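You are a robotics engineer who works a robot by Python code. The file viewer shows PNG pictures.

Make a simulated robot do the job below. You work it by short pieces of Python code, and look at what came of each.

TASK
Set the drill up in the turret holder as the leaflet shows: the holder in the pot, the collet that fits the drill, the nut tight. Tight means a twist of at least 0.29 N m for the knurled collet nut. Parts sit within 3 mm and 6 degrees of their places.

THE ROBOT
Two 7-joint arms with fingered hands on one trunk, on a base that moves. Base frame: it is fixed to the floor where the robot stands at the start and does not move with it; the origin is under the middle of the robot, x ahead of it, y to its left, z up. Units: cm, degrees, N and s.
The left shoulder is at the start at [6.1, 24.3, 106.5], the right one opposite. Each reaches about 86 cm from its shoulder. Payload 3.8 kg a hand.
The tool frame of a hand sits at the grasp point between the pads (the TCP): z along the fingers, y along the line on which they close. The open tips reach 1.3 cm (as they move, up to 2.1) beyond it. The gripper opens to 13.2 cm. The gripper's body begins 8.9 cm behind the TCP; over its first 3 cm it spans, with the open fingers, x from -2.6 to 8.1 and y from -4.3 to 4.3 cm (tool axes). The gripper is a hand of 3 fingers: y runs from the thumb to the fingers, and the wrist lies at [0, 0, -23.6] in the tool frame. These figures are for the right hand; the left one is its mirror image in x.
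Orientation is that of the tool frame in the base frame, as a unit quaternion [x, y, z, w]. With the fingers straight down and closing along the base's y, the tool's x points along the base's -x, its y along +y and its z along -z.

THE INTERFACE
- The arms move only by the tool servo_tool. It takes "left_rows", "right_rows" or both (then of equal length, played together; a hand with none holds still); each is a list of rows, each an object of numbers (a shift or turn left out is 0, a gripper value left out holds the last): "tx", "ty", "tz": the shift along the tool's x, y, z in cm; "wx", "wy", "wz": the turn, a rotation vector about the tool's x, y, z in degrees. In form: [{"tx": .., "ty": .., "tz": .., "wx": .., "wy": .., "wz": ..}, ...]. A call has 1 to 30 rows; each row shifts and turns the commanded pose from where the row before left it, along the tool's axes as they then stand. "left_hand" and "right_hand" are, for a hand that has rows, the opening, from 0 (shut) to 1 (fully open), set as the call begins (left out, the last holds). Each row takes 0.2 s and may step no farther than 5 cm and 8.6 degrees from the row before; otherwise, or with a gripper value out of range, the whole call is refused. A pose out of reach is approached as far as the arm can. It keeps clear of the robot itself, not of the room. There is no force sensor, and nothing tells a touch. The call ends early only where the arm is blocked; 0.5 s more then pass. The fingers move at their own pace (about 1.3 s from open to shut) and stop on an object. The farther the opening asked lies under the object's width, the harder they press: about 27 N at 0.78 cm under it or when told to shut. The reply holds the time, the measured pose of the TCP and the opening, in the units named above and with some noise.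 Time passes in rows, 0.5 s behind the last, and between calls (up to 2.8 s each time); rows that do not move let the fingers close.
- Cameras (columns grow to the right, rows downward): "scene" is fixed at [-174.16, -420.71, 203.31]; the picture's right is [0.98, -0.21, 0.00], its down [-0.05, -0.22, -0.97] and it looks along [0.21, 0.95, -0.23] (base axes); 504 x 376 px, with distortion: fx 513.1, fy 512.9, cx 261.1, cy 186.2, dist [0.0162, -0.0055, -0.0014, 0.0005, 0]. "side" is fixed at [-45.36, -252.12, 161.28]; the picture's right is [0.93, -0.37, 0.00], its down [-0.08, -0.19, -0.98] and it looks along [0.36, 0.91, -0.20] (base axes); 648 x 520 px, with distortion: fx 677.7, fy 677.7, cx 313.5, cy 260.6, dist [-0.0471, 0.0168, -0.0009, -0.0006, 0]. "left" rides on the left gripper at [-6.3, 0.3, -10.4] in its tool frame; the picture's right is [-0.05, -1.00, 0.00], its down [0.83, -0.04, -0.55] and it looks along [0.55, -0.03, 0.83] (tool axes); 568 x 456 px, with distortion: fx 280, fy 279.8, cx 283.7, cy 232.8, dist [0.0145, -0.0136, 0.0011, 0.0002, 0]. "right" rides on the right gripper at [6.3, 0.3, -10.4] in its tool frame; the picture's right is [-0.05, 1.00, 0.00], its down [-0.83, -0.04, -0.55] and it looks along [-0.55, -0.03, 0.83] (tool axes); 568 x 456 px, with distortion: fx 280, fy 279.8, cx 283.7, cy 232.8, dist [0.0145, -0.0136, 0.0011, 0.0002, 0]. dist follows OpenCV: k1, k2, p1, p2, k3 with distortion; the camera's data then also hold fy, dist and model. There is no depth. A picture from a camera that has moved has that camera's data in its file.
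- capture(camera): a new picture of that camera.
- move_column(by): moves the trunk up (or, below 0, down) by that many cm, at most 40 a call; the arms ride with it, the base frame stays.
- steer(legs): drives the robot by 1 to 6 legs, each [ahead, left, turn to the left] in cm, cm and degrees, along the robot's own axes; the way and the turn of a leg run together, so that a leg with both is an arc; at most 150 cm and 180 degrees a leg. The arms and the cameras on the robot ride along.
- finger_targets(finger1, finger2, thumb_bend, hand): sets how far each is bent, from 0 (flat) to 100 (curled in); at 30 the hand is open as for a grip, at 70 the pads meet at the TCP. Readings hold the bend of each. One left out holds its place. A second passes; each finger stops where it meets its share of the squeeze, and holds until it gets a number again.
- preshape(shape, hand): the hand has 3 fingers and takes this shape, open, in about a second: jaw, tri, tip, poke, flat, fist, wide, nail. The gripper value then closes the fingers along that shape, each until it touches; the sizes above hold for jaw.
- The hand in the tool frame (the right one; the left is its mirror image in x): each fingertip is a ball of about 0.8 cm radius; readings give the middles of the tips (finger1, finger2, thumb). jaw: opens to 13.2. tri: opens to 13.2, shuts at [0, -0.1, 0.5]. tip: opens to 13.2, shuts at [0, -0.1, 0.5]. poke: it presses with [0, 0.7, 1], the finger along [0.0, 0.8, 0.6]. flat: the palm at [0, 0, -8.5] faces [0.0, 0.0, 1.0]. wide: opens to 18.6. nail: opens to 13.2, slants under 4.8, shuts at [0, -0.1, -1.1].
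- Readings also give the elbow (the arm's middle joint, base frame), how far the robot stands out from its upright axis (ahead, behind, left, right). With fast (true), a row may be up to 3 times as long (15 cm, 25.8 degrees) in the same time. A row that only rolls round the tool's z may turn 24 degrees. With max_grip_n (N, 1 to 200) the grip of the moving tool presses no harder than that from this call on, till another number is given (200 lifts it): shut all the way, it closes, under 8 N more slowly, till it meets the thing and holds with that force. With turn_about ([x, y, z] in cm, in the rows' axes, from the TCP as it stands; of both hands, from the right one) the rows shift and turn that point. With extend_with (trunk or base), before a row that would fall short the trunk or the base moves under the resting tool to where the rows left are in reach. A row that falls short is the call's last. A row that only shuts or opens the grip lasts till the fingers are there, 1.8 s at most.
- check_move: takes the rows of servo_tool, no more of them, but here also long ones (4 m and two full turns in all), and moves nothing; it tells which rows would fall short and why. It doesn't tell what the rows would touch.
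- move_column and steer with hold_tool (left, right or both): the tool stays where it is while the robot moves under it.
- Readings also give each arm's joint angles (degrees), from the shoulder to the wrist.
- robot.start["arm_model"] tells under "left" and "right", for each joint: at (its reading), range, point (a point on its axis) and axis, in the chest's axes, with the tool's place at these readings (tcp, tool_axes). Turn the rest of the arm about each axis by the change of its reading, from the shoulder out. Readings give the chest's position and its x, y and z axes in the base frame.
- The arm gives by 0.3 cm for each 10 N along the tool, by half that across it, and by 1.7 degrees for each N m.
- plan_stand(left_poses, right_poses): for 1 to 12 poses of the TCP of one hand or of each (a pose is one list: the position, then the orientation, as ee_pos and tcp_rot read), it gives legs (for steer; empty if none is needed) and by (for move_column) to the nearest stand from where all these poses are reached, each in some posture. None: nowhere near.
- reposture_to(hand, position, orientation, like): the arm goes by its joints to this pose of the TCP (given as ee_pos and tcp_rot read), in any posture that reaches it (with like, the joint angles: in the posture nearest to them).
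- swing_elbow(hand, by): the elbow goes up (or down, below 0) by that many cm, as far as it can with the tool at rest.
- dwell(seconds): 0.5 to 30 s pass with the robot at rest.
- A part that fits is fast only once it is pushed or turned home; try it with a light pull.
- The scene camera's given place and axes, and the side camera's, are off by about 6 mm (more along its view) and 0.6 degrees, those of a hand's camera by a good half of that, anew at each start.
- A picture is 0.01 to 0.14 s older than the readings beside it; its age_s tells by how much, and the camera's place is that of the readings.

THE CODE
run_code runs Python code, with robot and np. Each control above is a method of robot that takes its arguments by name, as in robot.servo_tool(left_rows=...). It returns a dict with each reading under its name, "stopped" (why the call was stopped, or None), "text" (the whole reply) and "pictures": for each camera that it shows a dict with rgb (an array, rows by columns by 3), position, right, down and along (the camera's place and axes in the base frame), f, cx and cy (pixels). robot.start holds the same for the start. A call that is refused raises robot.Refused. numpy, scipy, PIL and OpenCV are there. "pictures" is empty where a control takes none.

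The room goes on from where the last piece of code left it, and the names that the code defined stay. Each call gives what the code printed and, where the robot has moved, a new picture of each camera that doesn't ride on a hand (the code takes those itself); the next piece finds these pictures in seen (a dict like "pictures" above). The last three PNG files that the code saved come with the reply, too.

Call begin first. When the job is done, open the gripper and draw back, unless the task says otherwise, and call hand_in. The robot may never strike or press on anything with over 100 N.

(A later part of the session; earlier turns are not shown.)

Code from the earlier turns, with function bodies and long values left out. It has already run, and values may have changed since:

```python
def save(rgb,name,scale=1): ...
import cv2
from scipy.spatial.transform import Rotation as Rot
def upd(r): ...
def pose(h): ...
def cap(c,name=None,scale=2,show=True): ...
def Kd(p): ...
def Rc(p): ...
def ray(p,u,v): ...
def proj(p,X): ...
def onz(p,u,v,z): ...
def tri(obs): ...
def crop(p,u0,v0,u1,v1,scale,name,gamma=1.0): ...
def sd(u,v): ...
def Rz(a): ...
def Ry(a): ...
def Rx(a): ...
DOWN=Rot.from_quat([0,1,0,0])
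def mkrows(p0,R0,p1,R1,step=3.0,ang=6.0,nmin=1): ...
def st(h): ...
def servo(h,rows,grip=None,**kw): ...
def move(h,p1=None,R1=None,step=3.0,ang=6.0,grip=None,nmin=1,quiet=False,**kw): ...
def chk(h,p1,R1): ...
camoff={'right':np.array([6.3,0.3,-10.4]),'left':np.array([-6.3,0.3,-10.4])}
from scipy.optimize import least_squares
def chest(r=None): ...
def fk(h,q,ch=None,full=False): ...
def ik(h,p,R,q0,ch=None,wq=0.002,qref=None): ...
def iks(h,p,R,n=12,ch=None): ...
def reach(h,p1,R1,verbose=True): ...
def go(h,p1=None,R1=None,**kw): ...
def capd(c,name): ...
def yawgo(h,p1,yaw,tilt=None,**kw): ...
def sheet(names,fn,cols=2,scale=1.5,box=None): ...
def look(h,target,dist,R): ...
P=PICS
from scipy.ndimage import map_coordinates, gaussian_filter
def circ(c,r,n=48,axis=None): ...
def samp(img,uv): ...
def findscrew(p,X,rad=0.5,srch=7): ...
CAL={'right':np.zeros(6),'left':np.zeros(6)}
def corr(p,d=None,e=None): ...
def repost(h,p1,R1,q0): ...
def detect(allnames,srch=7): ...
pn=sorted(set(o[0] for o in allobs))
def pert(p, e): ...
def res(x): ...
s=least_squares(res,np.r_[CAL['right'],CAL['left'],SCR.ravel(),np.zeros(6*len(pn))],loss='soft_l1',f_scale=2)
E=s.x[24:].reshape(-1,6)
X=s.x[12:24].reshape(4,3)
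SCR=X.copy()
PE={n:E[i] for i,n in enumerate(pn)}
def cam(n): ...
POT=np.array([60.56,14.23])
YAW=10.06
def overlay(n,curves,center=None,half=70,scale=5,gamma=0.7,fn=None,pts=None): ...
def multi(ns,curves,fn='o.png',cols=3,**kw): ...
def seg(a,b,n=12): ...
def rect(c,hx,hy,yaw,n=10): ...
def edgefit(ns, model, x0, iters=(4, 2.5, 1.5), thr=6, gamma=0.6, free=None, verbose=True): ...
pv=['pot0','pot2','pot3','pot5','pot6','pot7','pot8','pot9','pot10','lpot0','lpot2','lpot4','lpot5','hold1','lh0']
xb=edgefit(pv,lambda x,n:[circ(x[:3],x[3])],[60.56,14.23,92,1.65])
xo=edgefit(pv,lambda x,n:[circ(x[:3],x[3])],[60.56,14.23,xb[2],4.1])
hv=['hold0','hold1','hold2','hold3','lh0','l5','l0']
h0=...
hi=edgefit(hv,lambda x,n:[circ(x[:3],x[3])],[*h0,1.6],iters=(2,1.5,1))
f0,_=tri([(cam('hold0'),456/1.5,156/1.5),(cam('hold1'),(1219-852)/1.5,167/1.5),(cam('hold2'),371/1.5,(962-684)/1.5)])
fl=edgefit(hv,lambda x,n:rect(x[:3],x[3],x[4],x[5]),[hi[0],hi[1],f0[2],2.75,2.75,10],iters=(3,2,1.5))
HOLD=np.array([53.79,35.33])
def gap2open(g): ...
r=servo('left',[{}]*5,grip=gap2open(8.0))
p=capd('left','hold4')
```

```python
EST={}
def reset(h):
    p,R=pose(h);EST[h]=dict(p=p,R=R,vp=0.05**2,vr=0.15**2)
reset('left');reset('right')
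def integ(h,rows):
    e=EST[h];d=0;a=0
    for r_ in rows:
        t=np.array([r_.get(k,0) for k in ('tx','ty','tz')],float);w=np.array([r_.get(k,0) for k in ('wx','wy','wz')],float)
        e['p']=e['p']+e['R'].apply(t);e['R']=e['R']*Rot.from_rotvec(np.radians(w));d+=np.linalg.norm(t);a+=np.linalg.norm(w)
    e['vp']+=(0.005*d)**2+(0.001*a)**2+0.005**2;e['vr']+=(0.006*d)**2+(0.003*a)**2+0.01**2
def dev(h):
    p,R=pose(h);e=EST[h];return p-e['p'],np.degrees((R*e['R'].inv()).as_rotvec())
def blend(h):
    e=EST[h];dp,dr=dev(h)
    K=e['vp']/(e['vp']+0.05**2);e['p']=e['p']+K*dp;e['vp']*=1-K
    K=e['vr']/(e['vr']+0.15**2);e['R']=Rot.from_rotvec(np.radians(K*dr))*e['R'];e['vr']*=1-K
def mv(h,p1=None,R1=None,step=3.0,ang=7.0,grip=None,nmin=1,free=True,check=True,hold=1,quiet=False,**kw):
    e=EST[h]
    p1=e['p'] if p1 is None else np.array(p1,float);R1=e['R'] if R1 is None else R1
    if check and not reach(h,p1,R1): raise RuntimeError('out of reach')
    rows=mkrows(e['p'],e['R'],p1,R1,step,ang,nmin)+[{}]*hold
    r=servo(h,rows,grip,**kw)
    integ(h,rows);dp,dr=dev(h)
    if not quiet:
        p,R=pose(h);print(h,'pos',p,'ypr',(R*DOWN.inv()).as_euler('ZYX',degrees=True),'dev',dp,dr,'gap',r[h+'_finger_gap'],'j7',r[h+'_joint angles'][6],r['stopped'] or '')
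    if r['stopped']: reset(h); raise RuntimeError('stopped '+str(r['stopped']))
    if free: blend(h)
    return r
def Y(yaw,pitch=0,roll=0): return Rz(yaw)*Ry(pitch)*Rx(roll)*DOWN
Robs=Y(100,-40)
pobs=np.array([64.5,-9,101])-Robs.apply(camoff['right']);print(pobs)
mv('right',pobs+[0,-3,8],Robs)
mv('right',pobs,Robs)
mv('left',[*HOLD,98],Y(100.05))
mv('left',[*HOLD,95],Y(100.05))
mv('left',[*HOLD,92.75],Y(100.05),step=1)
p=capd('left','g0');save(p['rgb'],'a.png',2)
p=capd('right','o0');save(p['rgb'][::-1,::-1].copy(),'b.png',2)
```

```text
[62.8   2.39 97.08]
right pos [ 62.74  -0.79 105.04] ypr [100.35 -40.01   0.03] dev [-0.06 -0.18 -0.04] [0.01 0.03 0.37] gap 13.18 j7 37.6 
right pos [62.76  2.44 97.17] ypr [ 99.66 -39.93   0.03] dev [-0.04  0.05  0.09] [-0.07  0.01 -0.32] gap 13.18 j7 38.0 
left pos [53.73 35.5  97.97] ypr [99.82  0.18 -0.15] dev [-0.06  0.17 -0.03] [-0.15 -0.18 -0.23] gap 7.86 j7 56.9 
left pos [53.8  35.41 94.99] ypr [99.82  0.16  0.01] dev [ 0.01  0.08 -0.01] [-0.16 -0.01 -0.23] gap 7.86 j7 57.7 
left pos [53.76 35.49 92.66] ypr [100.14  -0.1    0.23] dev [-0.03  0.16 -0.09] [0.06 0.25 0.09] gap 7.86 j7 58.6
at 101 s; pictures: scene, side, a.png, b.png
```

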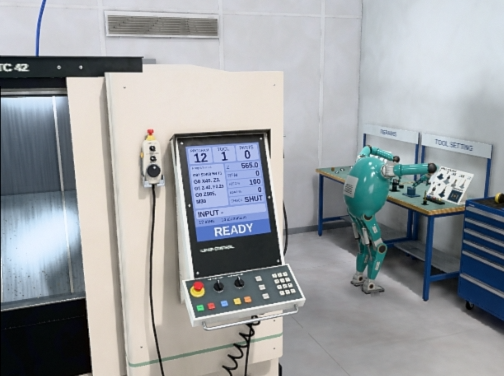

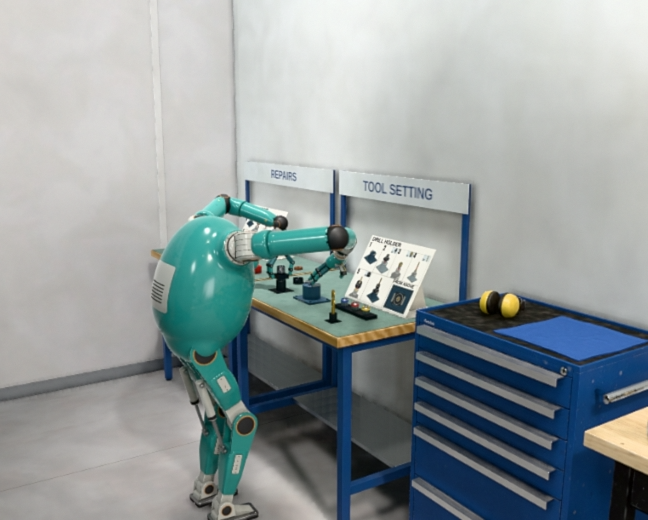

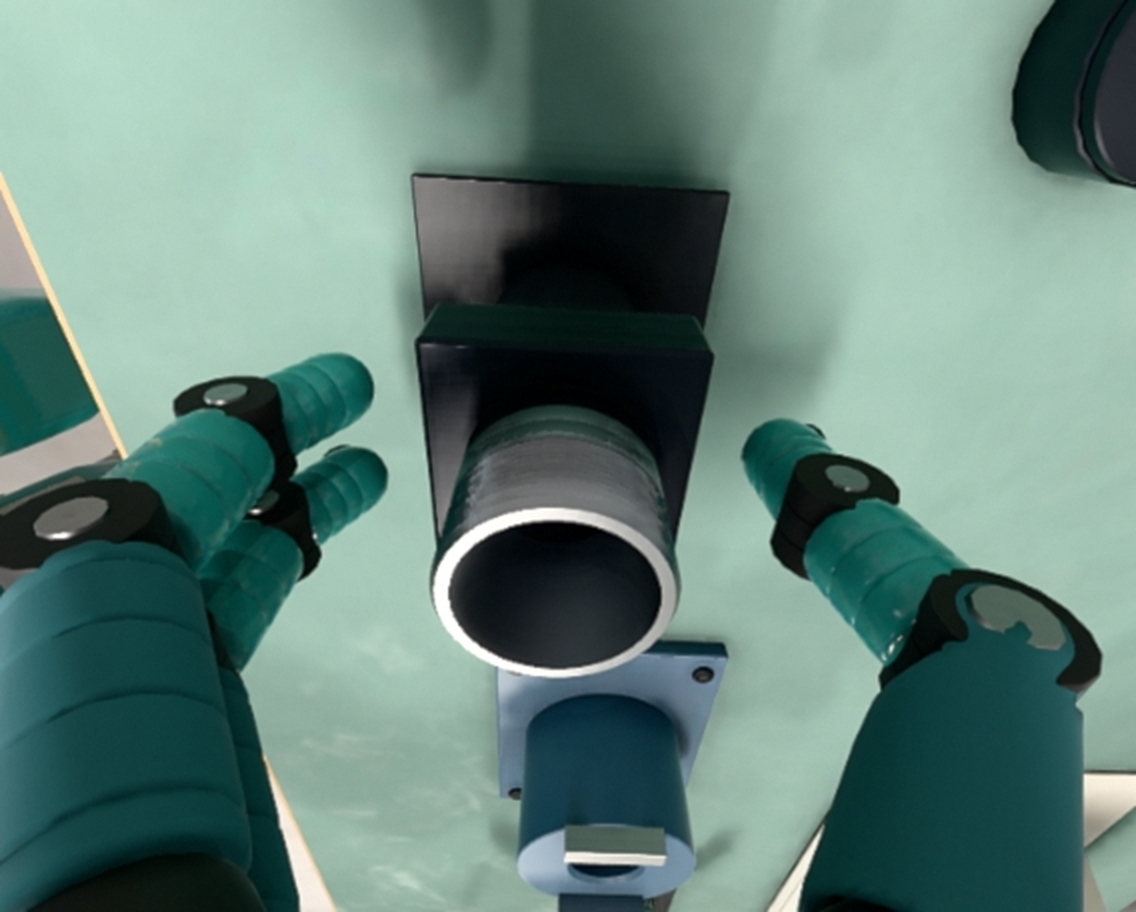

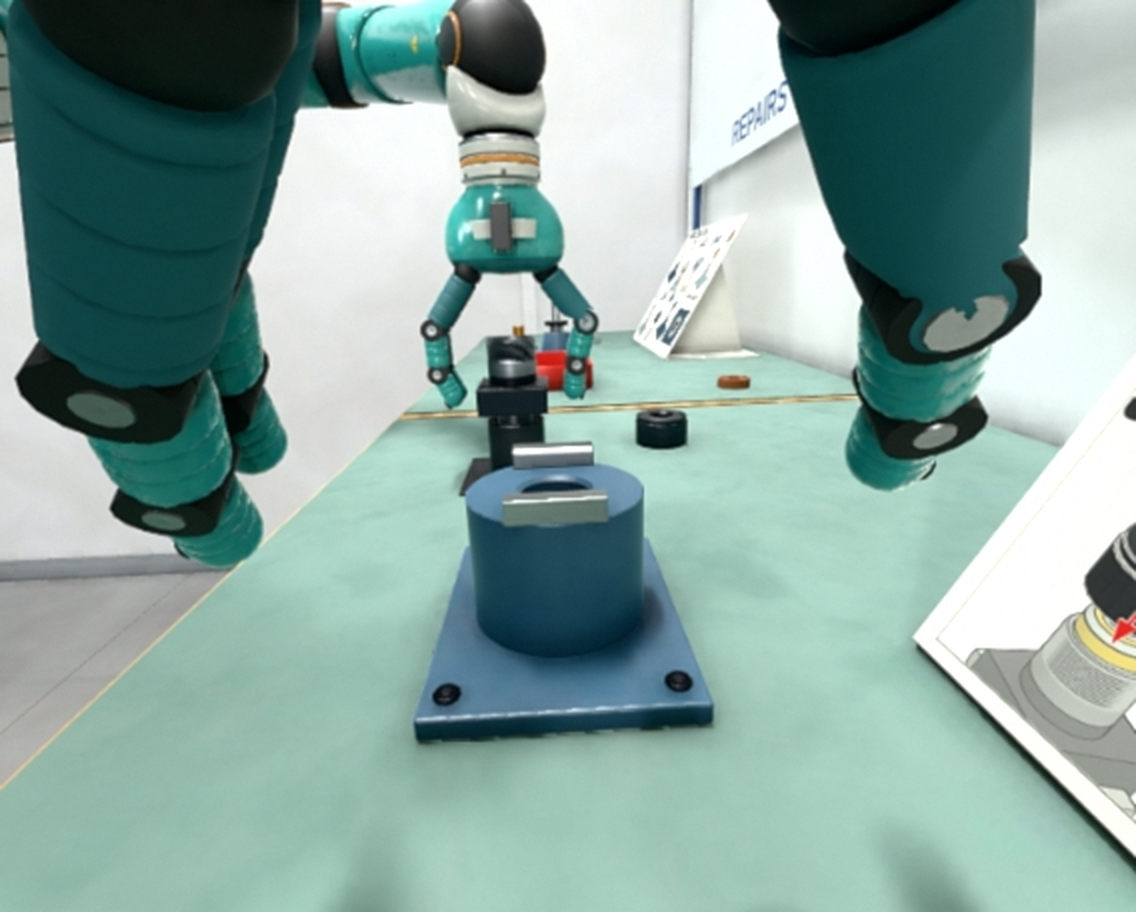

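```python
def holder_model(x,n=None,top=True):
    # x: cx,cy,ztop of flange, yaw, tiltx, tilty
    R=Rx(x[4])*Ry(x[5])*Rz(x[3]);c=np.array(x[:3])
    cs=[circ([0,0,3.6],1.62),circ([0,0,3.6],1.89)]+rect([0,0,0],2.75,2.75,0)
    return [c+R.apply(k) for k in cs]
def intool(n,X):
    p,R=P[n]['tool'];return R.inv().apply(np.array(X)-p)
xr=edgefit(['g0'],lambda x,n:[circ(x[:3],x[3]),circ(x[:3],x[4])],[*HOLD,96.73,1.62,1.88],free=[0,1,3,4],iters=(4,2,1.5))
xf=edgefit(['g0'],lambda x,n:rect(x[:3],x[3],x[3],x[4])[:3],[*HOLD,93.13,2.75,10],free=[0,1,3,4],iters=(4,2,1.5))
print(intool('g0',xr[:3]),intool('g0',xf[:3]))
multi(['g0'],[circ(xr[:3],xr[3]),circ(xr[:3],xr[4])]+rect(xf[:3],xf[3],xf[3],xf[4]),half=120,scale=4,gamma=0.5)
```

```text
fit [53.66 35.41 96.73  1.61  1.85] n 96 med 0.16
fit [53.69 35.29 93.13  2.73 10.19] n 17 med 0.26
[ 0.04  0.13 -4.06] [ 0.16  0.11 -0.46]
at 101 s; pictures: o.png
```

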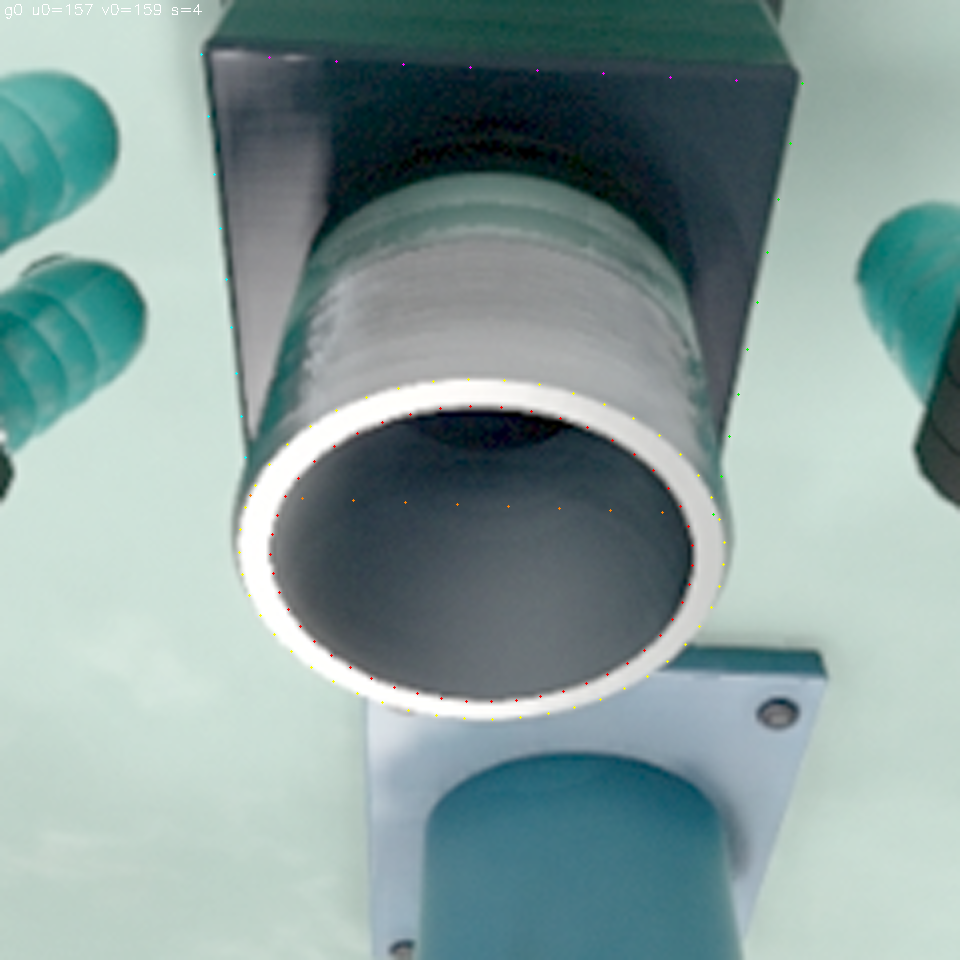

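```python
def tmove(h,t,**kw):
    e=EST[h];return mv(h,e['p']+e['R'].apply(t),None,**kw)
def bmove(h,t,**kw):
    e=EST[h];return mv(h,e['p']+np.array(t,float),None,**kw)
def grip(h,g,n=5,**kw):
    r=servo(h,[{}]*n,grip=g,**kw);dp,dr=dev(h)
    print(h,'gap',r[h+'_finger_gap'],'tips',r[h+'_fingertips'],'bend',r[h+'_bend'],'dev',dp,dr);return r
tmove('left',[0.08,0.13,0])
grip('left',gap2open(6.2),2)
grip('left',0,5)
capd('left','g1')
bmove('left',[0,0,1],step=0.5,free=False,check=False)
bmove('left',[0,0,1.5],step=0.5,free=False,check=False)
p=capd('left','g2');
p=capd('right','o1');
sheet(['g1','g2'],'a.png',2,1.5)
save(p['rgb'][::-1,::-1][100:300,180:380].copy(),'b.png',4)
```

```text
left pos [53.8  35.24 92.74] ypr [100.14  -0.01   0.16] dev [ 0.13 -0.04  0.02] [-0.03  0.1   0.07] gap 7.86 j7 58.9 
left gap 6.13 tips [[-1.2, 3.8, 0.43], [1.19, 3.85, 0.51], [-0.03, -3.99, 0.4]] bend [52.0, 52.0, 51.0] dev [ 0.1  -0.03  0.01] [-0.02  0.08  0.05]
left gap 5.06 tips [[-1.21, 3.33, 0.47], [1.2, 3.19, 0.52], [-0.02, -3.38, 0.4]] bend [55.0, 55.0, 54.0] dev [ 0.13 -0.02 -0.04] [-0.04  0.24  0.05]
left pos [53.67 35.25 93.82] ypr [100.14  -0.01   0.16] dev [-0.03 -0.02  0.09] [-0.02  0.08  0.05] gap 5.04 j7 58.7 
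left pos [53.82 35.29 95.32] ypr [100.14  -0.01   0.16] dev [0.12 0.02 0.09] [-0.02  0.08  0.05] gap 5.04 j7 58.4
at 108 s; pictures: scene, side, a.png, b.png
```

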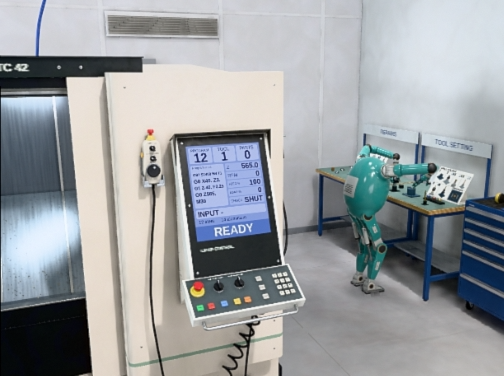

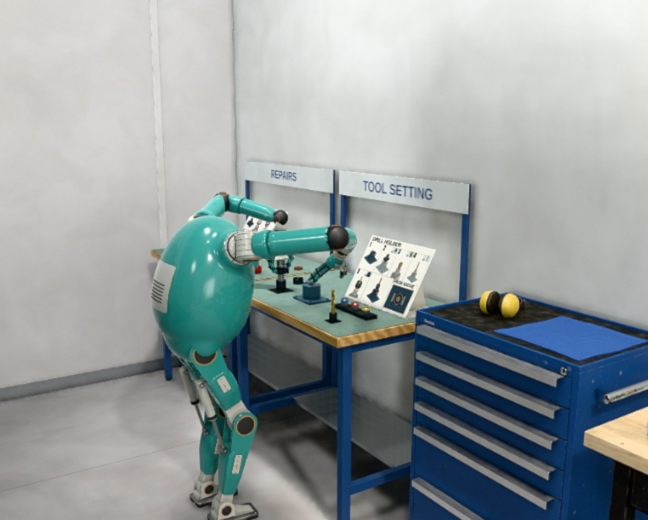

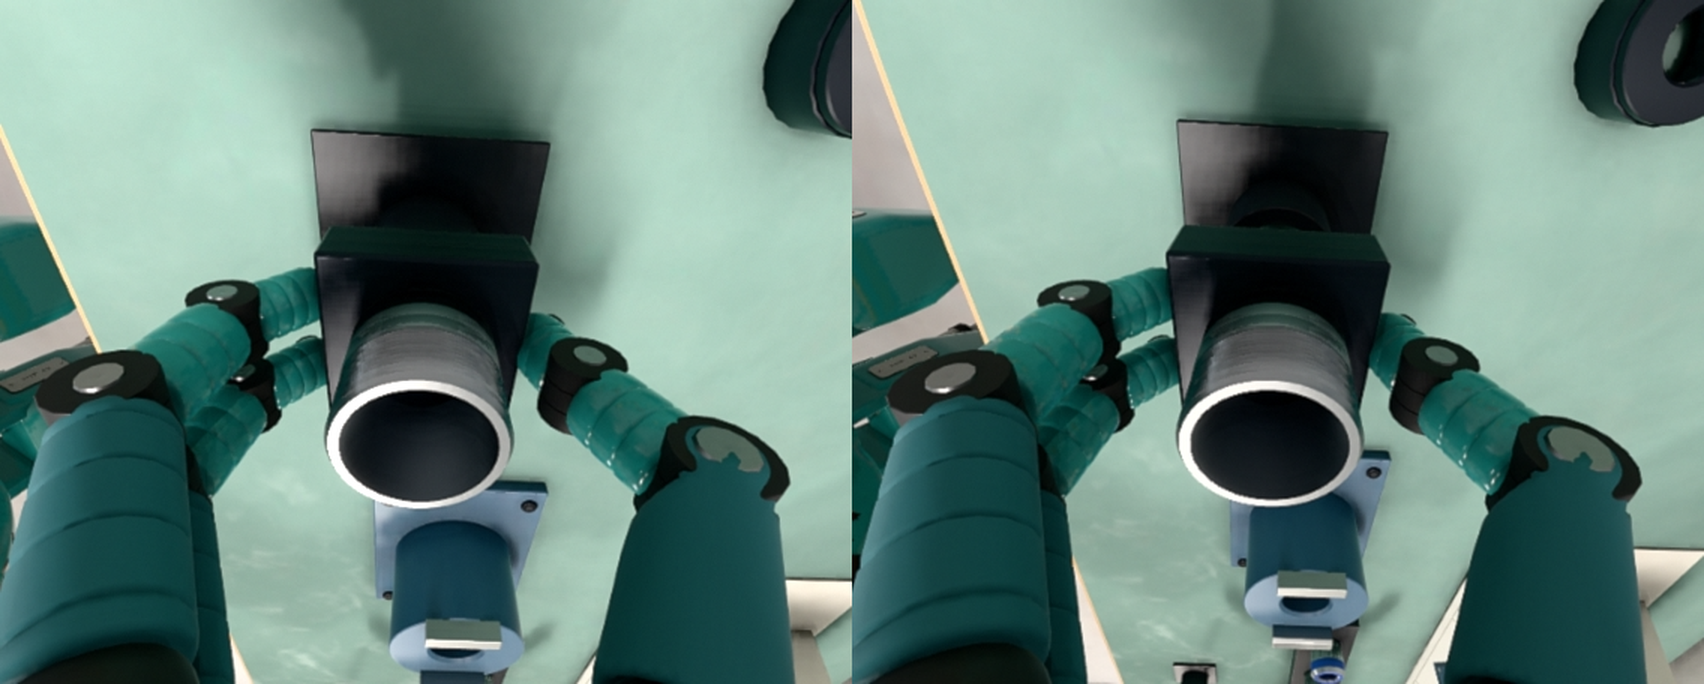

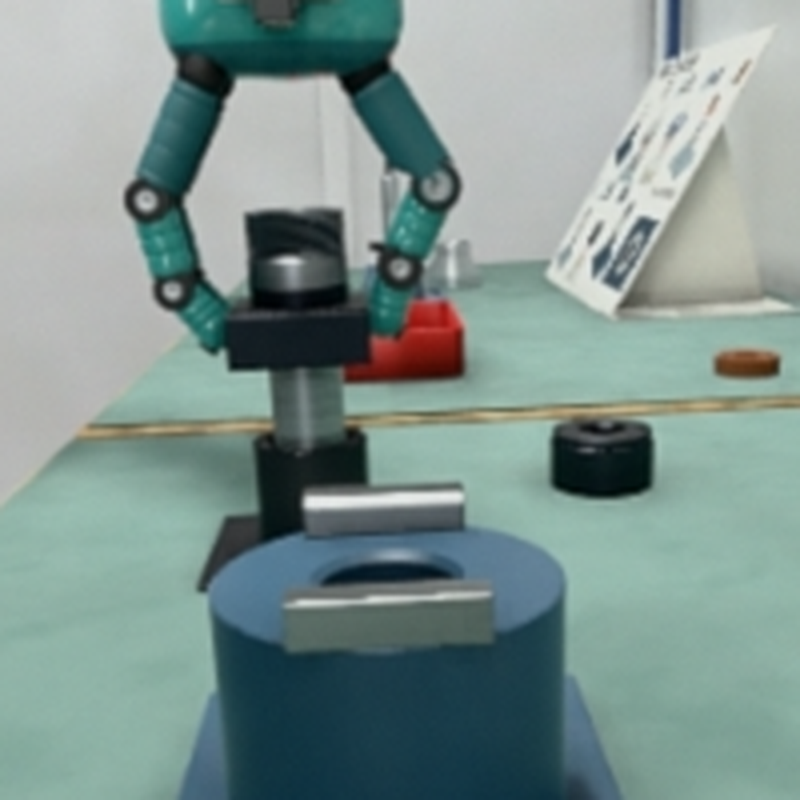

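```python
bmove('left',[0,0,8],step=1.0,check=False)
p=capd('right','o2');
save(p['rgb'][::-1,::-1][60:300,180:380].copy(),'b.png',4)
capd('left','g3')
```

```text
left pos [ 53.69  35.31 103.25] ypr [100.14  -0.01   0.16] dev [-0.01  0.04  0.02] [-0.02  0.08  0.05] gap 5.04 j7 56.1
at 112 s; pictures: scene, side, b.png
```

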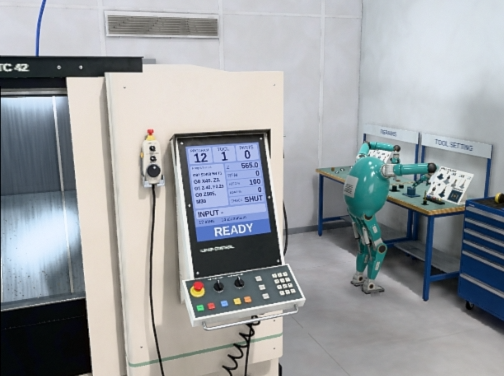

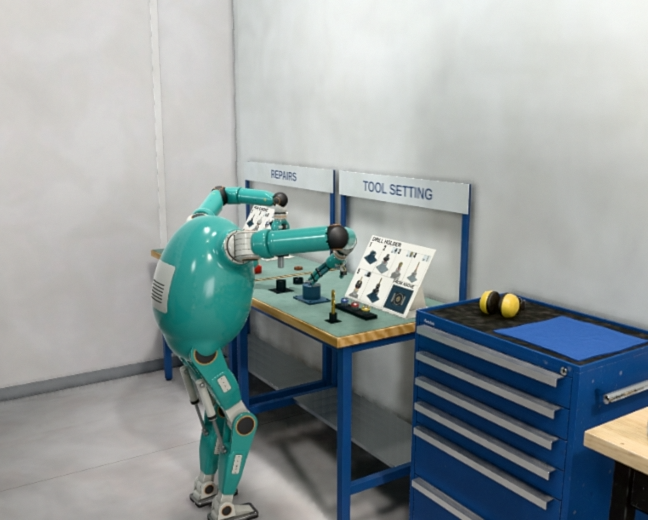

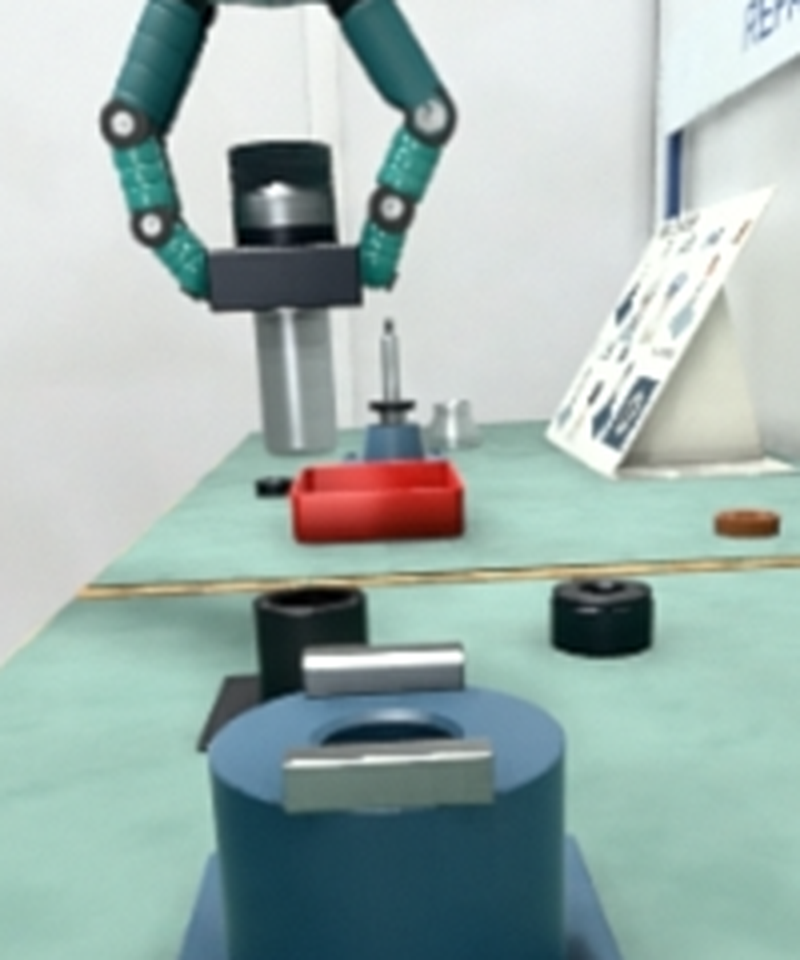

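```python
mv('left',[*POT,103],Y(100.06),step=2)
capd('left','h100');capd('right','o100');E100=dict(EST['left']);T100=pose('left')
mv('left',[*POT,103],Y(10.06))
capd('left','h10');capd('right','o10');E10=dict(EST['left']);T10=pose('left')
mv('left',[*POT,103],Y(100.06))
capd('left','h100b');capd('right','o100b');E100b=dict(EST['left'])
def silh(n,a,b,r,m=16):
    c=np.array(cam(n)['position']) if isinstance(n,str) else np.array(n['position'])
    a=np.array(a,float);b=np.array(b,float);d=(b-a)/np.linalg.norm(b-a)
    v=c-a;v=v-d*(v@d);L=np.linalg.norm(v);v/=L;w=np.cross(d,v)
    out=[]
    for s_ in (1,-1):
        o=r*(v*r/L+s_*w*np.sqrt(1-(r/L)**2));out.append(seg(a+o,b+o,m))
    return out
ims=[overlay(n,silh(n,[*POT,101],[*POT,96],1.5)+[circ([*POT,92],1.72),circ([*POT,92],4)],center=[*POT,98.5],half=110,scale=2.6,gamma=0.8) for n in ['o100','o10','o100b']]
save(np.hstack(ims),'o.png')
sheet(['h100','h10'],'a.png',2,1.5)
```

```text
left pos [ 60.74  14.17 102.93] ypr [100.23   0.     0.  ] dev [ 0.18 -0.06 -0.07] [ 0.   -0.    0.17] gap 5.04 j7 71.9 
left pos [ 60.54  14.34 102.96] ypr [10.21  0.09  0.24] dev [-0.02  0.11 -0.04] [0.22 0.13 0.15] gap 5.04 j7 -16.4 
left pos [ 60.57  14.13 102.96] ypr [100.07  -0.07  -0.09] dev [ 0.01 -0.1  -0.04] [ 0.09 -0.07  0.01] gap 5.04 j7 72.1
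at 124 s; pictures: scene, side, o.png, a.png
```

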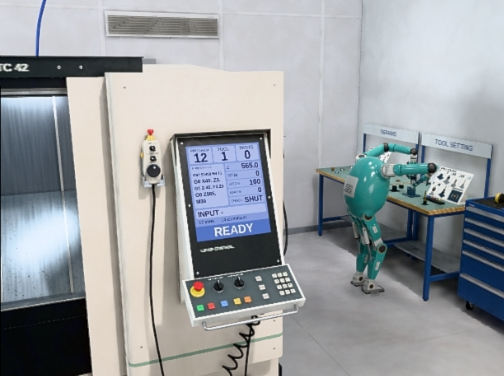

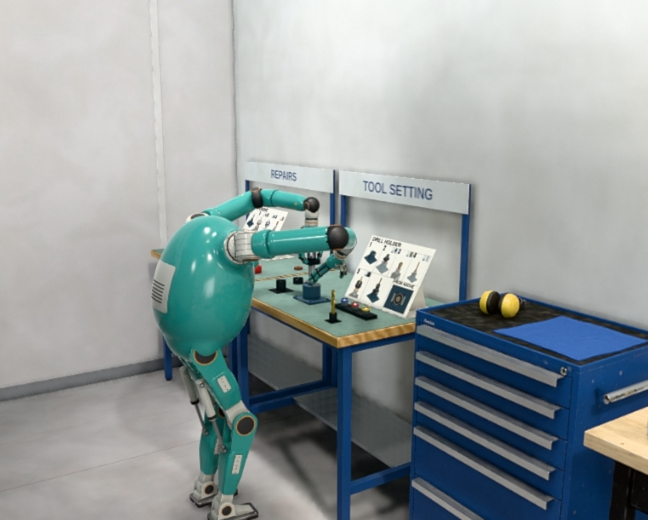

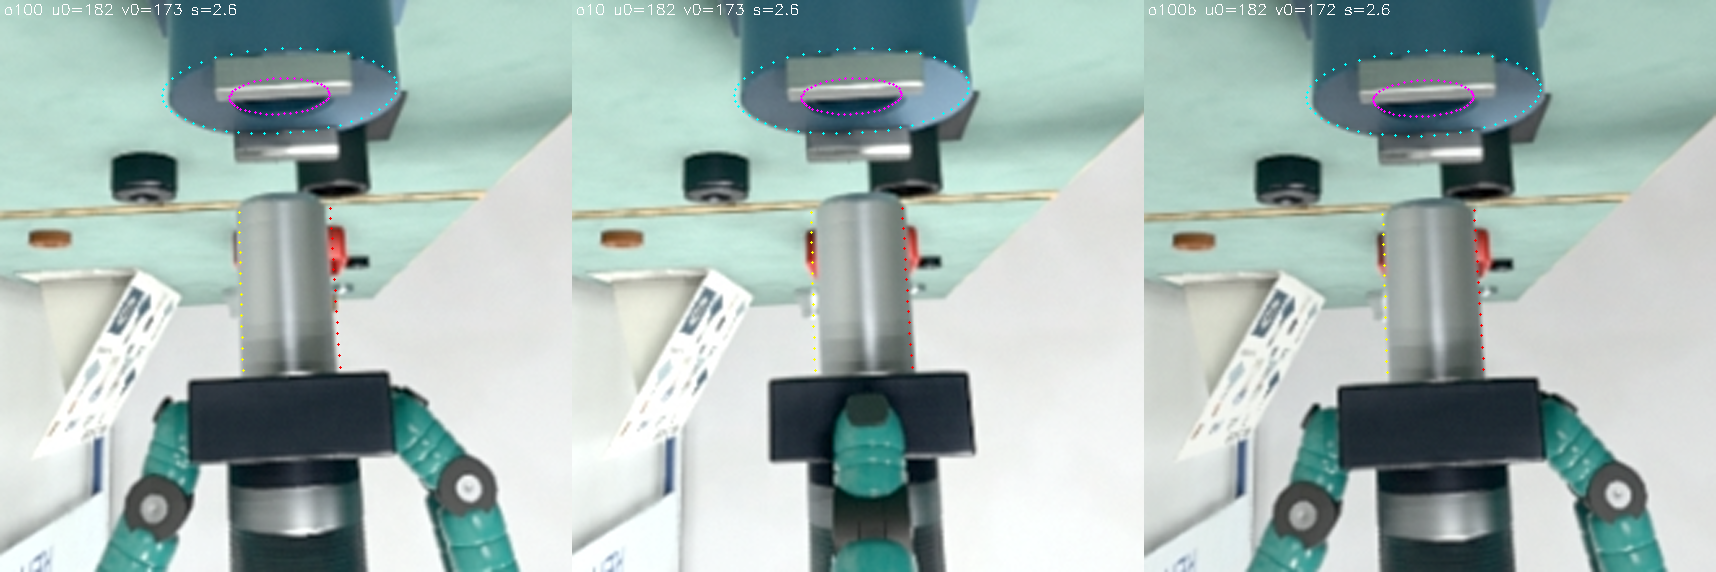

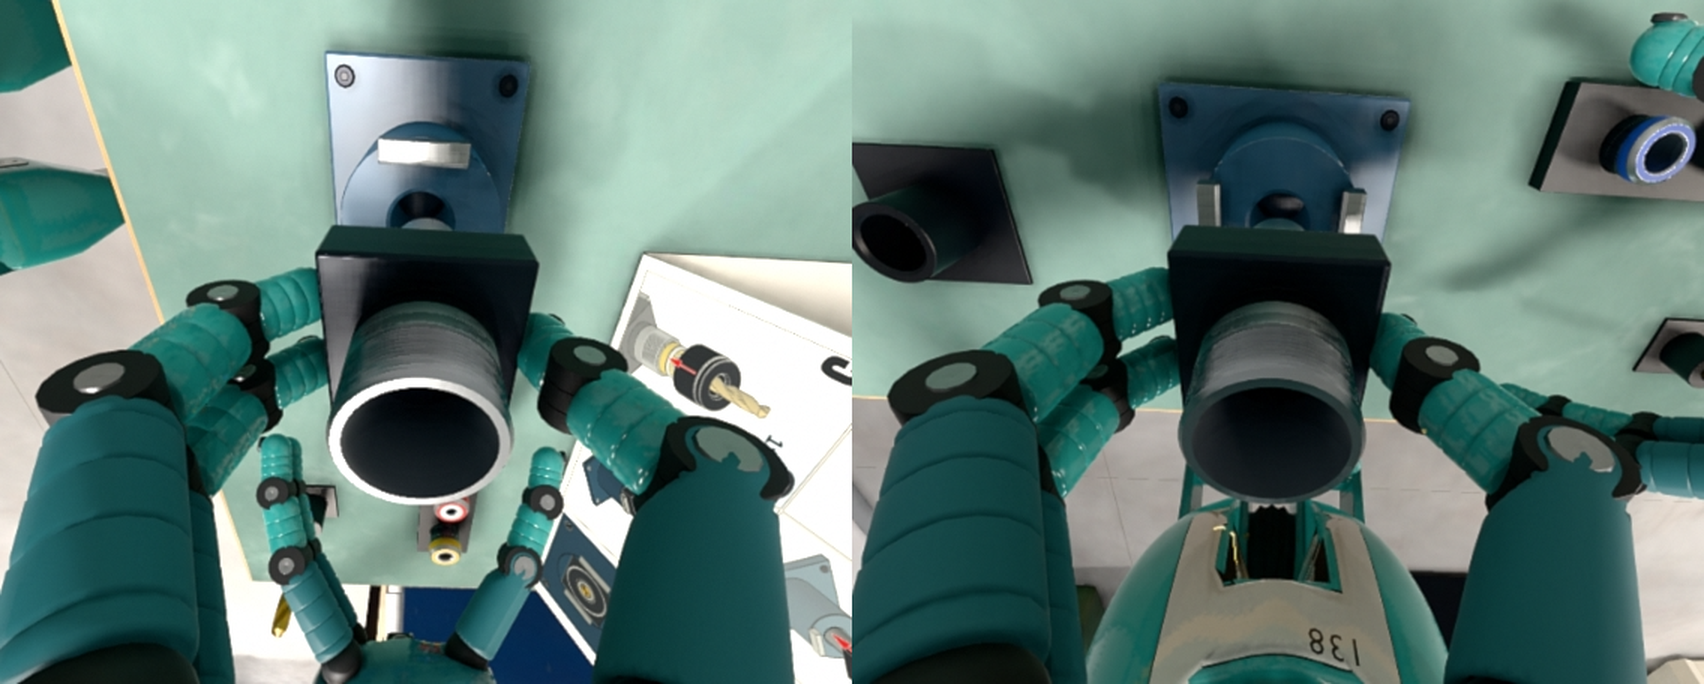

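```python
def toolcam(n):
    # camera of picture n expressed in its own tool frame (nominal mount, corrected)
    p=dict(P[n]);pt,Rt=p['tool'];h=p['cam']
    q=dict(p);q['position']=Rt.inv().apply(np.array(p['position'])-pt)
    q['right'],q['down'],q['along']=Rt.inv().apply(Rc(p).T)
    return q
for h in ['left','right']:
    ns=[n for n in P if 'tool' in P[n] and P[n]['cam']==h and not n.startswith('T_')]
    pos=np.array([toolcam(n)['position'] for n in ns]);Rs=Rot.from_matrix([Rc(toolcam(n)) for n in ns])
    print(h,pos.mean(0),pos.std(0),np.degrees((Rs*Rs.mean().inv()).as_rotvec()).std(0))
    globals()['MOUNT_'+h]=(pos.mean(0),Rs.mean().as_matrix())
def T(n):
    p=dict(P[n]);pos,Rm=globals()['MOUNT_'+p['cam']]
    p['position']=pos;p['right'],p['down'],p['along']=Rm.T
    P['T_'+n]=p;return 'T_'+n
for n in ['g1','g2','g3','h100','h10','h100b']:
    print(n,end=' ')
    edgefit([T(n)],lambda x,n:[circ(x[:3],1.61),circ(x[:3],1.85)],[0,-0.05,-4.0],iters=(4,2,1.5))
for n in ['o100','o10','o100b']:
    ux=Rz(YAW).apply([1,0,0])
    xs=edgefit([n],lambda x,n:silh(n,np.r_[POT,100.5]+ux*x[0],np.r_[POT,96.3]+ux*x[1],x[2]),[0,0,1.45],iters=(3,2,1.5))
    xp=edgefit([n],lambda x,n:silh(n,np.r_[POT,91.5]+ux*x[0],np.r_[POT,87]+ux*x[1],x[2]),[0,0,4],iters=(3,2,1.5))
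```

```text
left [ -6.33   0.37 -10.34] [0.08 0.09 0.08] [0.08 0.08 0.08]
right [  6.15   0.35 -10.45] [0.18 0.13 0.09] [0.08 0.07 0.08]
g1 fit [-0.07  0.03 -4.12] n 95 med 0.24
g2 fit [ 0.    0.05 -4.02] n 95 med 0.37
g3 fit [ 0.02  0.05 -4.  ] n 94 med 0.36
h100 fit [-0.06  0.01 -4.02] n 92 med 0.25
h10 fit [-0.05  0.   -4.01] n 82 med 0.36
h100b fit [-0.04  0.01 -4.  ] n 92 med 0.26
fit [0.07 0.14 1.47] n 29 med 0.3
fit [-0.16 -0.18  3.9 ] n 31 med 0.37
fit [-0.12 -0.11  1.48] n 30 med 0.29
fit [-0.15 -0.19  3.89] n 31 med 0.31
fit [-0.05  0.01  1.48] n 31 med 0.35
fit [-0.15 -0.18  3.9 ] n 29 med 0.39
at 124 s; pictures: none, as the robot has not moved
```

```python
def edgefit(ns,model,x0,iters=(4,2.5,1.5),thr=6,gamma=0.8,free=None,verbose=True,sig=None,spx=0.4):
    x=np.array(x0,float);x0=x.copy();free=list(range(len(x))) if free is None else list(free)
    cams={n:cam(n) for n in ns}
    imgs={n:gaussian_filter(255*(P[n]['rgb']/255.)**gamma,(0.5,0.5,0)) for n in ns}
    for w in iters:
        data=[]
        for n in ns:
            for ci,c in enumerate(model(x,n)):
                uv=proj(cams[n],c);t=np.gradient(uv,axis=0);t/=np.linalg.norm(t,axis=1)[:,None]+1e-9
                nr=np.c_[-t[:,1],t[:,0]];ss=np.arange(-w-0.5,w+0.51,0.125)
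                g=uv[:,None,:]+ss[None,:,None]*nr[:,None,:]
                v=np.stack([samp(imgs[n][:,:,ch],g.reshape(-1,2)).reshape(len(uv),-1) for ch in range(3)],-1)
                d=np.linalg.norm(v[:,8:]-v[:,:-8],axis=2)/np.sqrt(3);sm=ss[4:-4]
                k=d.argmax(1);ok=(d.max(1)>thr)&(k>0)&(k<len(sm)-1)&(uv[:,0]>2)&(uv[:,0]<565)&(uv[:,1]>2)&(uv[:,1]<453)
                wt=np.clip(d-0.6*d.max(1)[:,None],0,None)*(np.abs(sm[None,:]-sm[k][:,None])<1.0)
                pos=(wt*sm).sum(1)/(wt.sum(1)+1e-9)
                data.append((n,ci,ok,uv+pos[:,None]*nr,nr))
        def f(y):
            xx=x.copy();xx[free]=y;M={n:model(xx,n) for n in ns};out=[]
            for n,ci,ok,tg,nr in data: out.append((((proj(cams[n],M[n][ci])-tg)*nr).sum(1))[ok])
            r_=np.concatenate(out);r_=np.sign(r_)*np.sqrt(np.log1p((r_/0.5)**2))*0.5/spx
            f.r=np.concatenate(out)
            if sig is not None: r_=np.r_[r_,((xx-x0)/np.array(sig))[free]]
            return r_
        so=least_squares(f,x[free]);x[free]=so.x;f(so.x)
    if verbose: print('fit',x,'n',len(f.r),'med',np.median(np.abs(f.r)).round(2))
    return x
RB=Rz(YAW)
def B(x,y,z): return np.r_[POT,0]+RB.apply([x,y,z])
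def toB(X): return RB.inv().apply(np.array(X)-np.r_[POT,0])
def keys(x,n=None):
    return [k for s_ in (1,-1) for k in rect(B(0,s_*x[0],x[1]),x[2],x[3],YAW,8)]
xk=edgefit(pv,keys,[3.4,93,2.0,0.45],iters=(3,2,1.5))
xpl=edgefit(pv,lambda x,n:rect(B(0,0,x[0]),x[1],x[2],YAW,14),[86.0,5.5,7.0],iters=(3,2,1.5))
multi(['pot5','pot6','pot8','pot10','hold1','o100b'],keys(xk)+rect(B(0,0,xpl[0]),xpl[1],xpl[2],YAW,14),half=95,scale=3)
for n in [k for k in P if 'tool' in P[k] and not k.startswith('T_')]: print(n,toolcam(n)['position'])
```

```text
fit [ 3.35 92.91  1.99  0.52] n 857 med 0.35
fit [85.95  5.38  6.87] n 616 med 0.58
pot0 [  6.34   0.48 -10.61]
pot1 [  6.25   0.46 -10.55]
pot2 [  6.12   0.22 -10.46]
pot3 [  6.41   0.11 -10.4 ]
pot4 [  6.45   0.35 -10.55]
pot5 [  6.26   0.25 -10.38]
pot6 [  6.35   0.16 -10.53]
pot7 [  6.4    0.22 -10.53]
pot8 [  6.18   0.19 -10.57]
pot9 [  6.08   0.33 -10.51]
pot10 [  6.05   0.59 -10.32]
lh0 [ -6.26   0.36 -10.41]
lpot0 [ -6.36   0.47 -10.26]
lpot1 [ -6.17   0.48 -10.27]
lpot2 [ -6.23   0.21 -10.27]
lpot3 [ -6.32   0.46 -10.32]
lpot4 [ -6.42   0.31 -10.33]
lpot5 [ -6.44   0.38 -10.43]
lpot6 [ -6.44   0.3  -10.11]
hold0 [ -6.3    0.19 -10.34]
hold1 [ -6.33   0.33 -10.35]
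hold2 [ -6.24   0.38 -10.44]
hold3 [ -6.27   0.35 -10.39]
hold4 [ -6.37   0.38 -10.27]
g0 [ -6.28   0.42 -10.34]
o0 [  6.     0.36 -10.44]
g1 [ -6.46   0.49 -10.33]
g2 [ -6.35   0.55 -10.37]
o1 [  5.95   0.42 -10.37]
o2 [  5.94   0.43 -10.37]
g3 [ -6.32   0.34 -10.46]
h100 [ -6.3    0.31 -10.43]
o100 [  5.95   0.43 -10.37]
h10 [ -6.41   0.34 -10.29]
o10 [  5.95   0.43 -10.37]
h100b [ -6.35   0.35 -10.35]
o100b [  5.95   0.44 -10.38]
at 124 s; pictures: o.png
```

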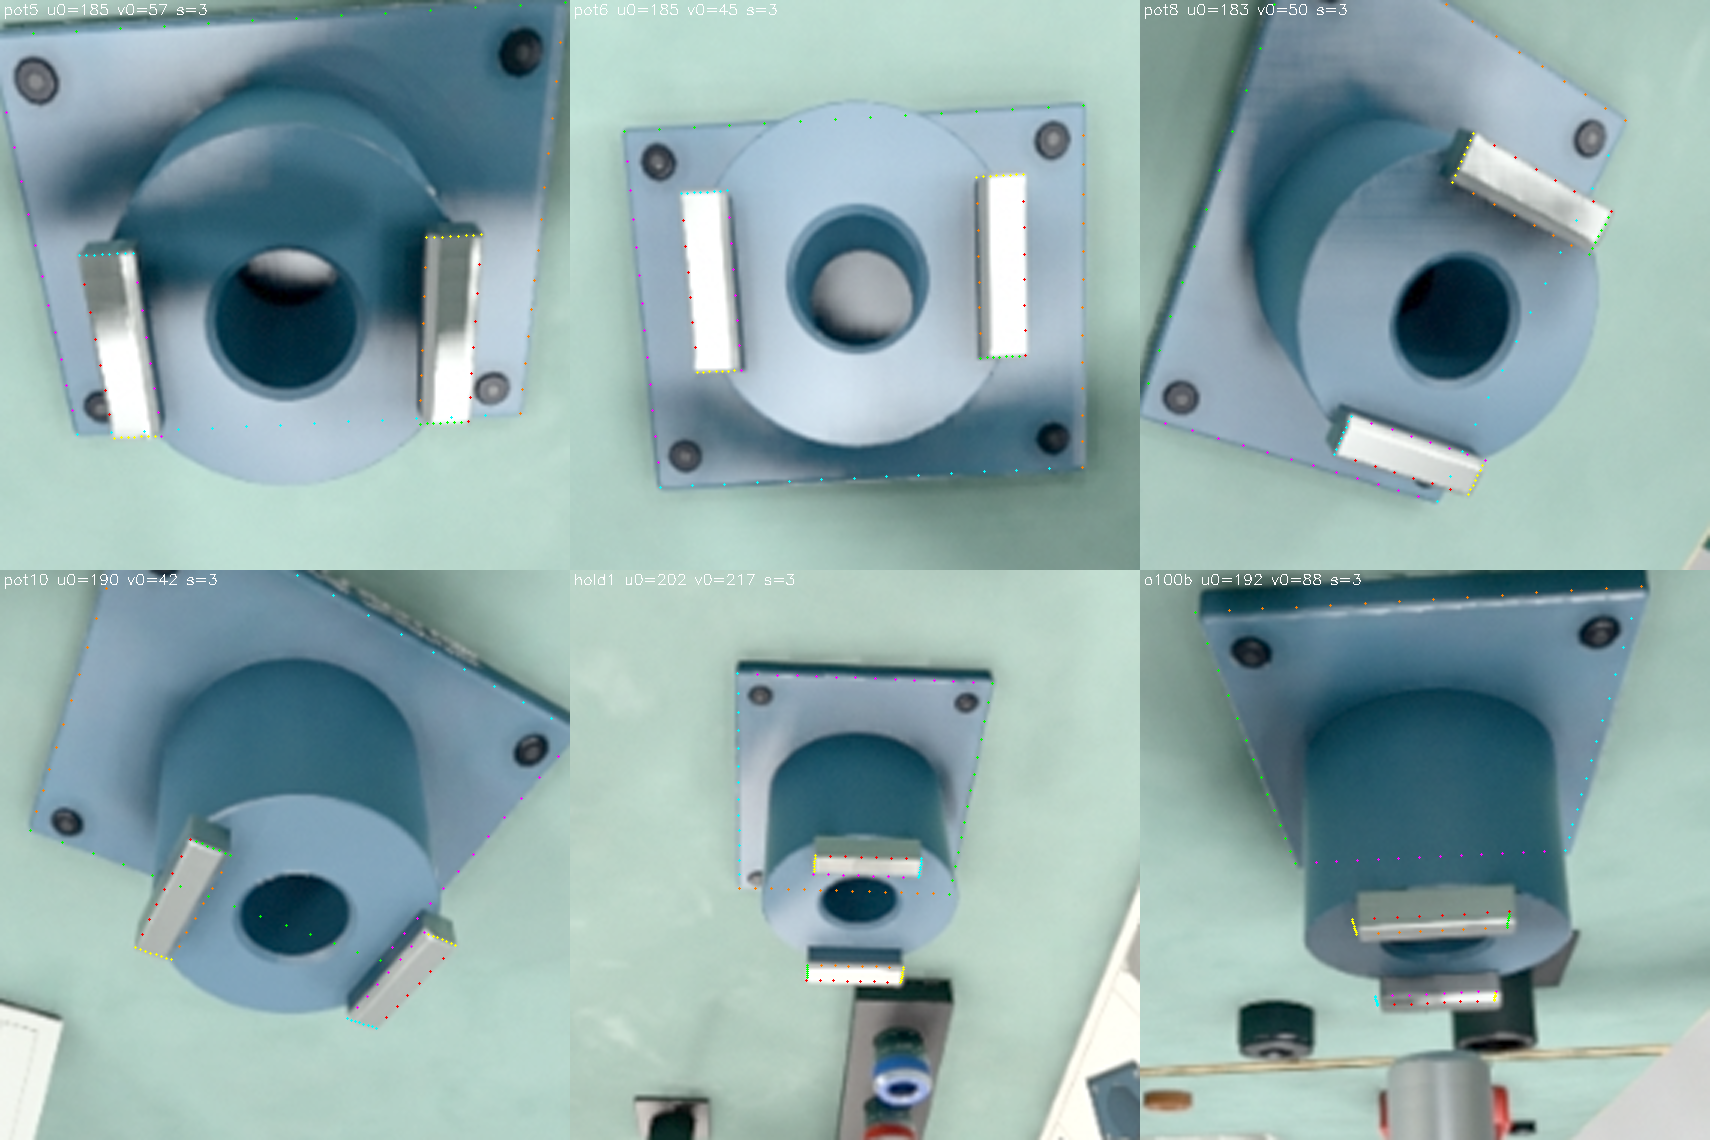

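```python
def localize(n,extra=True,verbose=True,sp=0.08,sr=0.2):
    PE.pop(n,None);p0=cam(n);ob=[]
    for k,X in enumerate(SCR):
        c=proj(p0,X)[0]
        if 8<c[0]<560 and 8<c[1]<448 and (X-p0['position'])@p0['along']>5:
            uv,s_=findscrew(p0,X,rad=0.52,srch=4)
            if s_>0.3: ob.append((k,uv))
    def f(e):
        pc=pert(p0,e);return np.r_[np.ravel([(proj(pc,SCR[k])[0]-uv)/0.25 for k,uv in ob]),e[:3]/sp,e[3:]/sr]
    so=least_squares(f,np.zeros(6));PE[n]=so.x
    if verbose: print(n,'screws',[k for k,_ in ob],'e',so.x,'res',so.fun[:-6]*0.25)
ux=RB.apply([1,0,0]);uy=RB.apply([0,1,0])
for n in ['o100b']:
    localize(n)
    xs=edgefit([n],lambda x,n:silh(n,np.r_[POT,100.5]+ux*x[0],np.r_[POT,96.3]+ux*x[1],x[2]),[0,0,1.45],iters=(3,2,1.5))
    xp=edgefit([n],lambda x,n:silh(n,np.r_[POT,91.5]+ux*x[0],np.r_[POT,87]+ux*x[1],x[2]),[0,0,4],iters=(3,2,1.5))
for n,E_ in [('h100',E100),('h10',E10),('h100b',E100b)]:
    localize(n)
    x=edgefit([n],lambda x,n:[circ(x[:3],1.61),circ(x[:3],1.85)],[*POT,107],iters=(4,2,1.5));print(toB(x[:3]),'est',toB(E_['p']))
```

```text
o100b screws [0, 3] e [ 0.12 -0.06 -0.11 -0.15 -0.12 -0.13] res [-0.06  0.01 -0.02 -0.1 ]
fit [0.09 0.14 1.49] n 28 med 0.16
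fit [-0.01  0.02  3.93] n 30 med 0.18
h100 screws [1, 2] e [-0.02  0.08  0.01  0.15  0.03  0.07] res [-0.03  0.02  0.03 -0.07]
fit [ 60.53  14.36 107.08] n 40 med 0.38
[ -0.01   0.13 107.08] est [  0.14  -0.08 102.94]
h10 screws [2, 3] e [-0.05  0.02 -0.01  0.03  0.1  -0.16] res [ 0.01 -0.08 -0.04  0.11]
fit [ 60.66  14.21 107.13] n 36 med 0.31
[  0.1   -0.04 107.13] est [ -0.     0.09 102.97]
h100b screws [1, 2] e [-0.01  0.07  0.04  0.16  0.03  0.07] res [-0.11  0.03  0.11 -0.06]
fit [ 60.58  14.25 107.03] n 93 med 0.27
[  0.03   0.02 107.03] est [ -0.01  -0.08 102.97]
at 124 s; pictures: none, as the robot has not moved
```

```python
e=EST['left']
mv('left',e['p']-0.07*ux,Rot.from_rotvec(np.radians(0.6)*uy)*e['R'],free=False)
bmove('left',[0,0,-3.2],step=1,free=False)
capd('left','h2');capd('right','o3')
localize('o3');localize('h2')
xs=edgefit(['o3'],lambda x,n:silh(n,np.r_[POT,97.3]+ux*x[0],np.r_[POT,93.8]+ux*x[1],x[2]),[0,0,1.45],iters=(3,2,1.5))
x=edgefit(['h2'],lambda x,n:[circ(x[:3],1.61),circ(x[:3],1.85)],[*POT,103.8],iters=(4,2,1.5));print(toB(x[:3]))
save(np.hstack([overlay('o3',silh('o3',[*POT,97],[*POT,92],1.5),center=[*POT,95],half=100,scale=4,gamma=0.8)[::-1,::-1],overlay('h2',[circ([*POT,92],1.72)],center=[*POT,94],half=100,scale=4,gamma=0.8)]),'o.png')
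```

```text
left pos [ 60.47  14.15 103.06] ypr [99.82  0.27  0.67] dev [-0.03  0.01  0.09] [-0.35  0.09 -0.25] gap 5.04 j7 71.5 
left pos [60.47 14.03 99.71] ypr [99.82  0.18  0.75] dev [-0.03 -0.11 -0.06] [-0.27  0.17 -0.25] gap 5.04 j7 72.4 
o3 screws [0, 3] e [ 0.12 -0.06 -0.11 -0.15 -0.12 -0.13] res [-0.06  0.01 -0.02 -0.1 ]
h2 screws [1, 2] e [ 0.11  0.05 -0.02  0.07 -0.17  0.11] res [ 0.07  0.1   0.01 -0.13]
fit [ 0.01 -0.03  1.51] n 31 med 0.2
fit [ 60.55  14.24 103.86] n 96 med 0.15
[ -0.01   0.01 103.86]
at 127 s; pictures: scene, side, o.png
```

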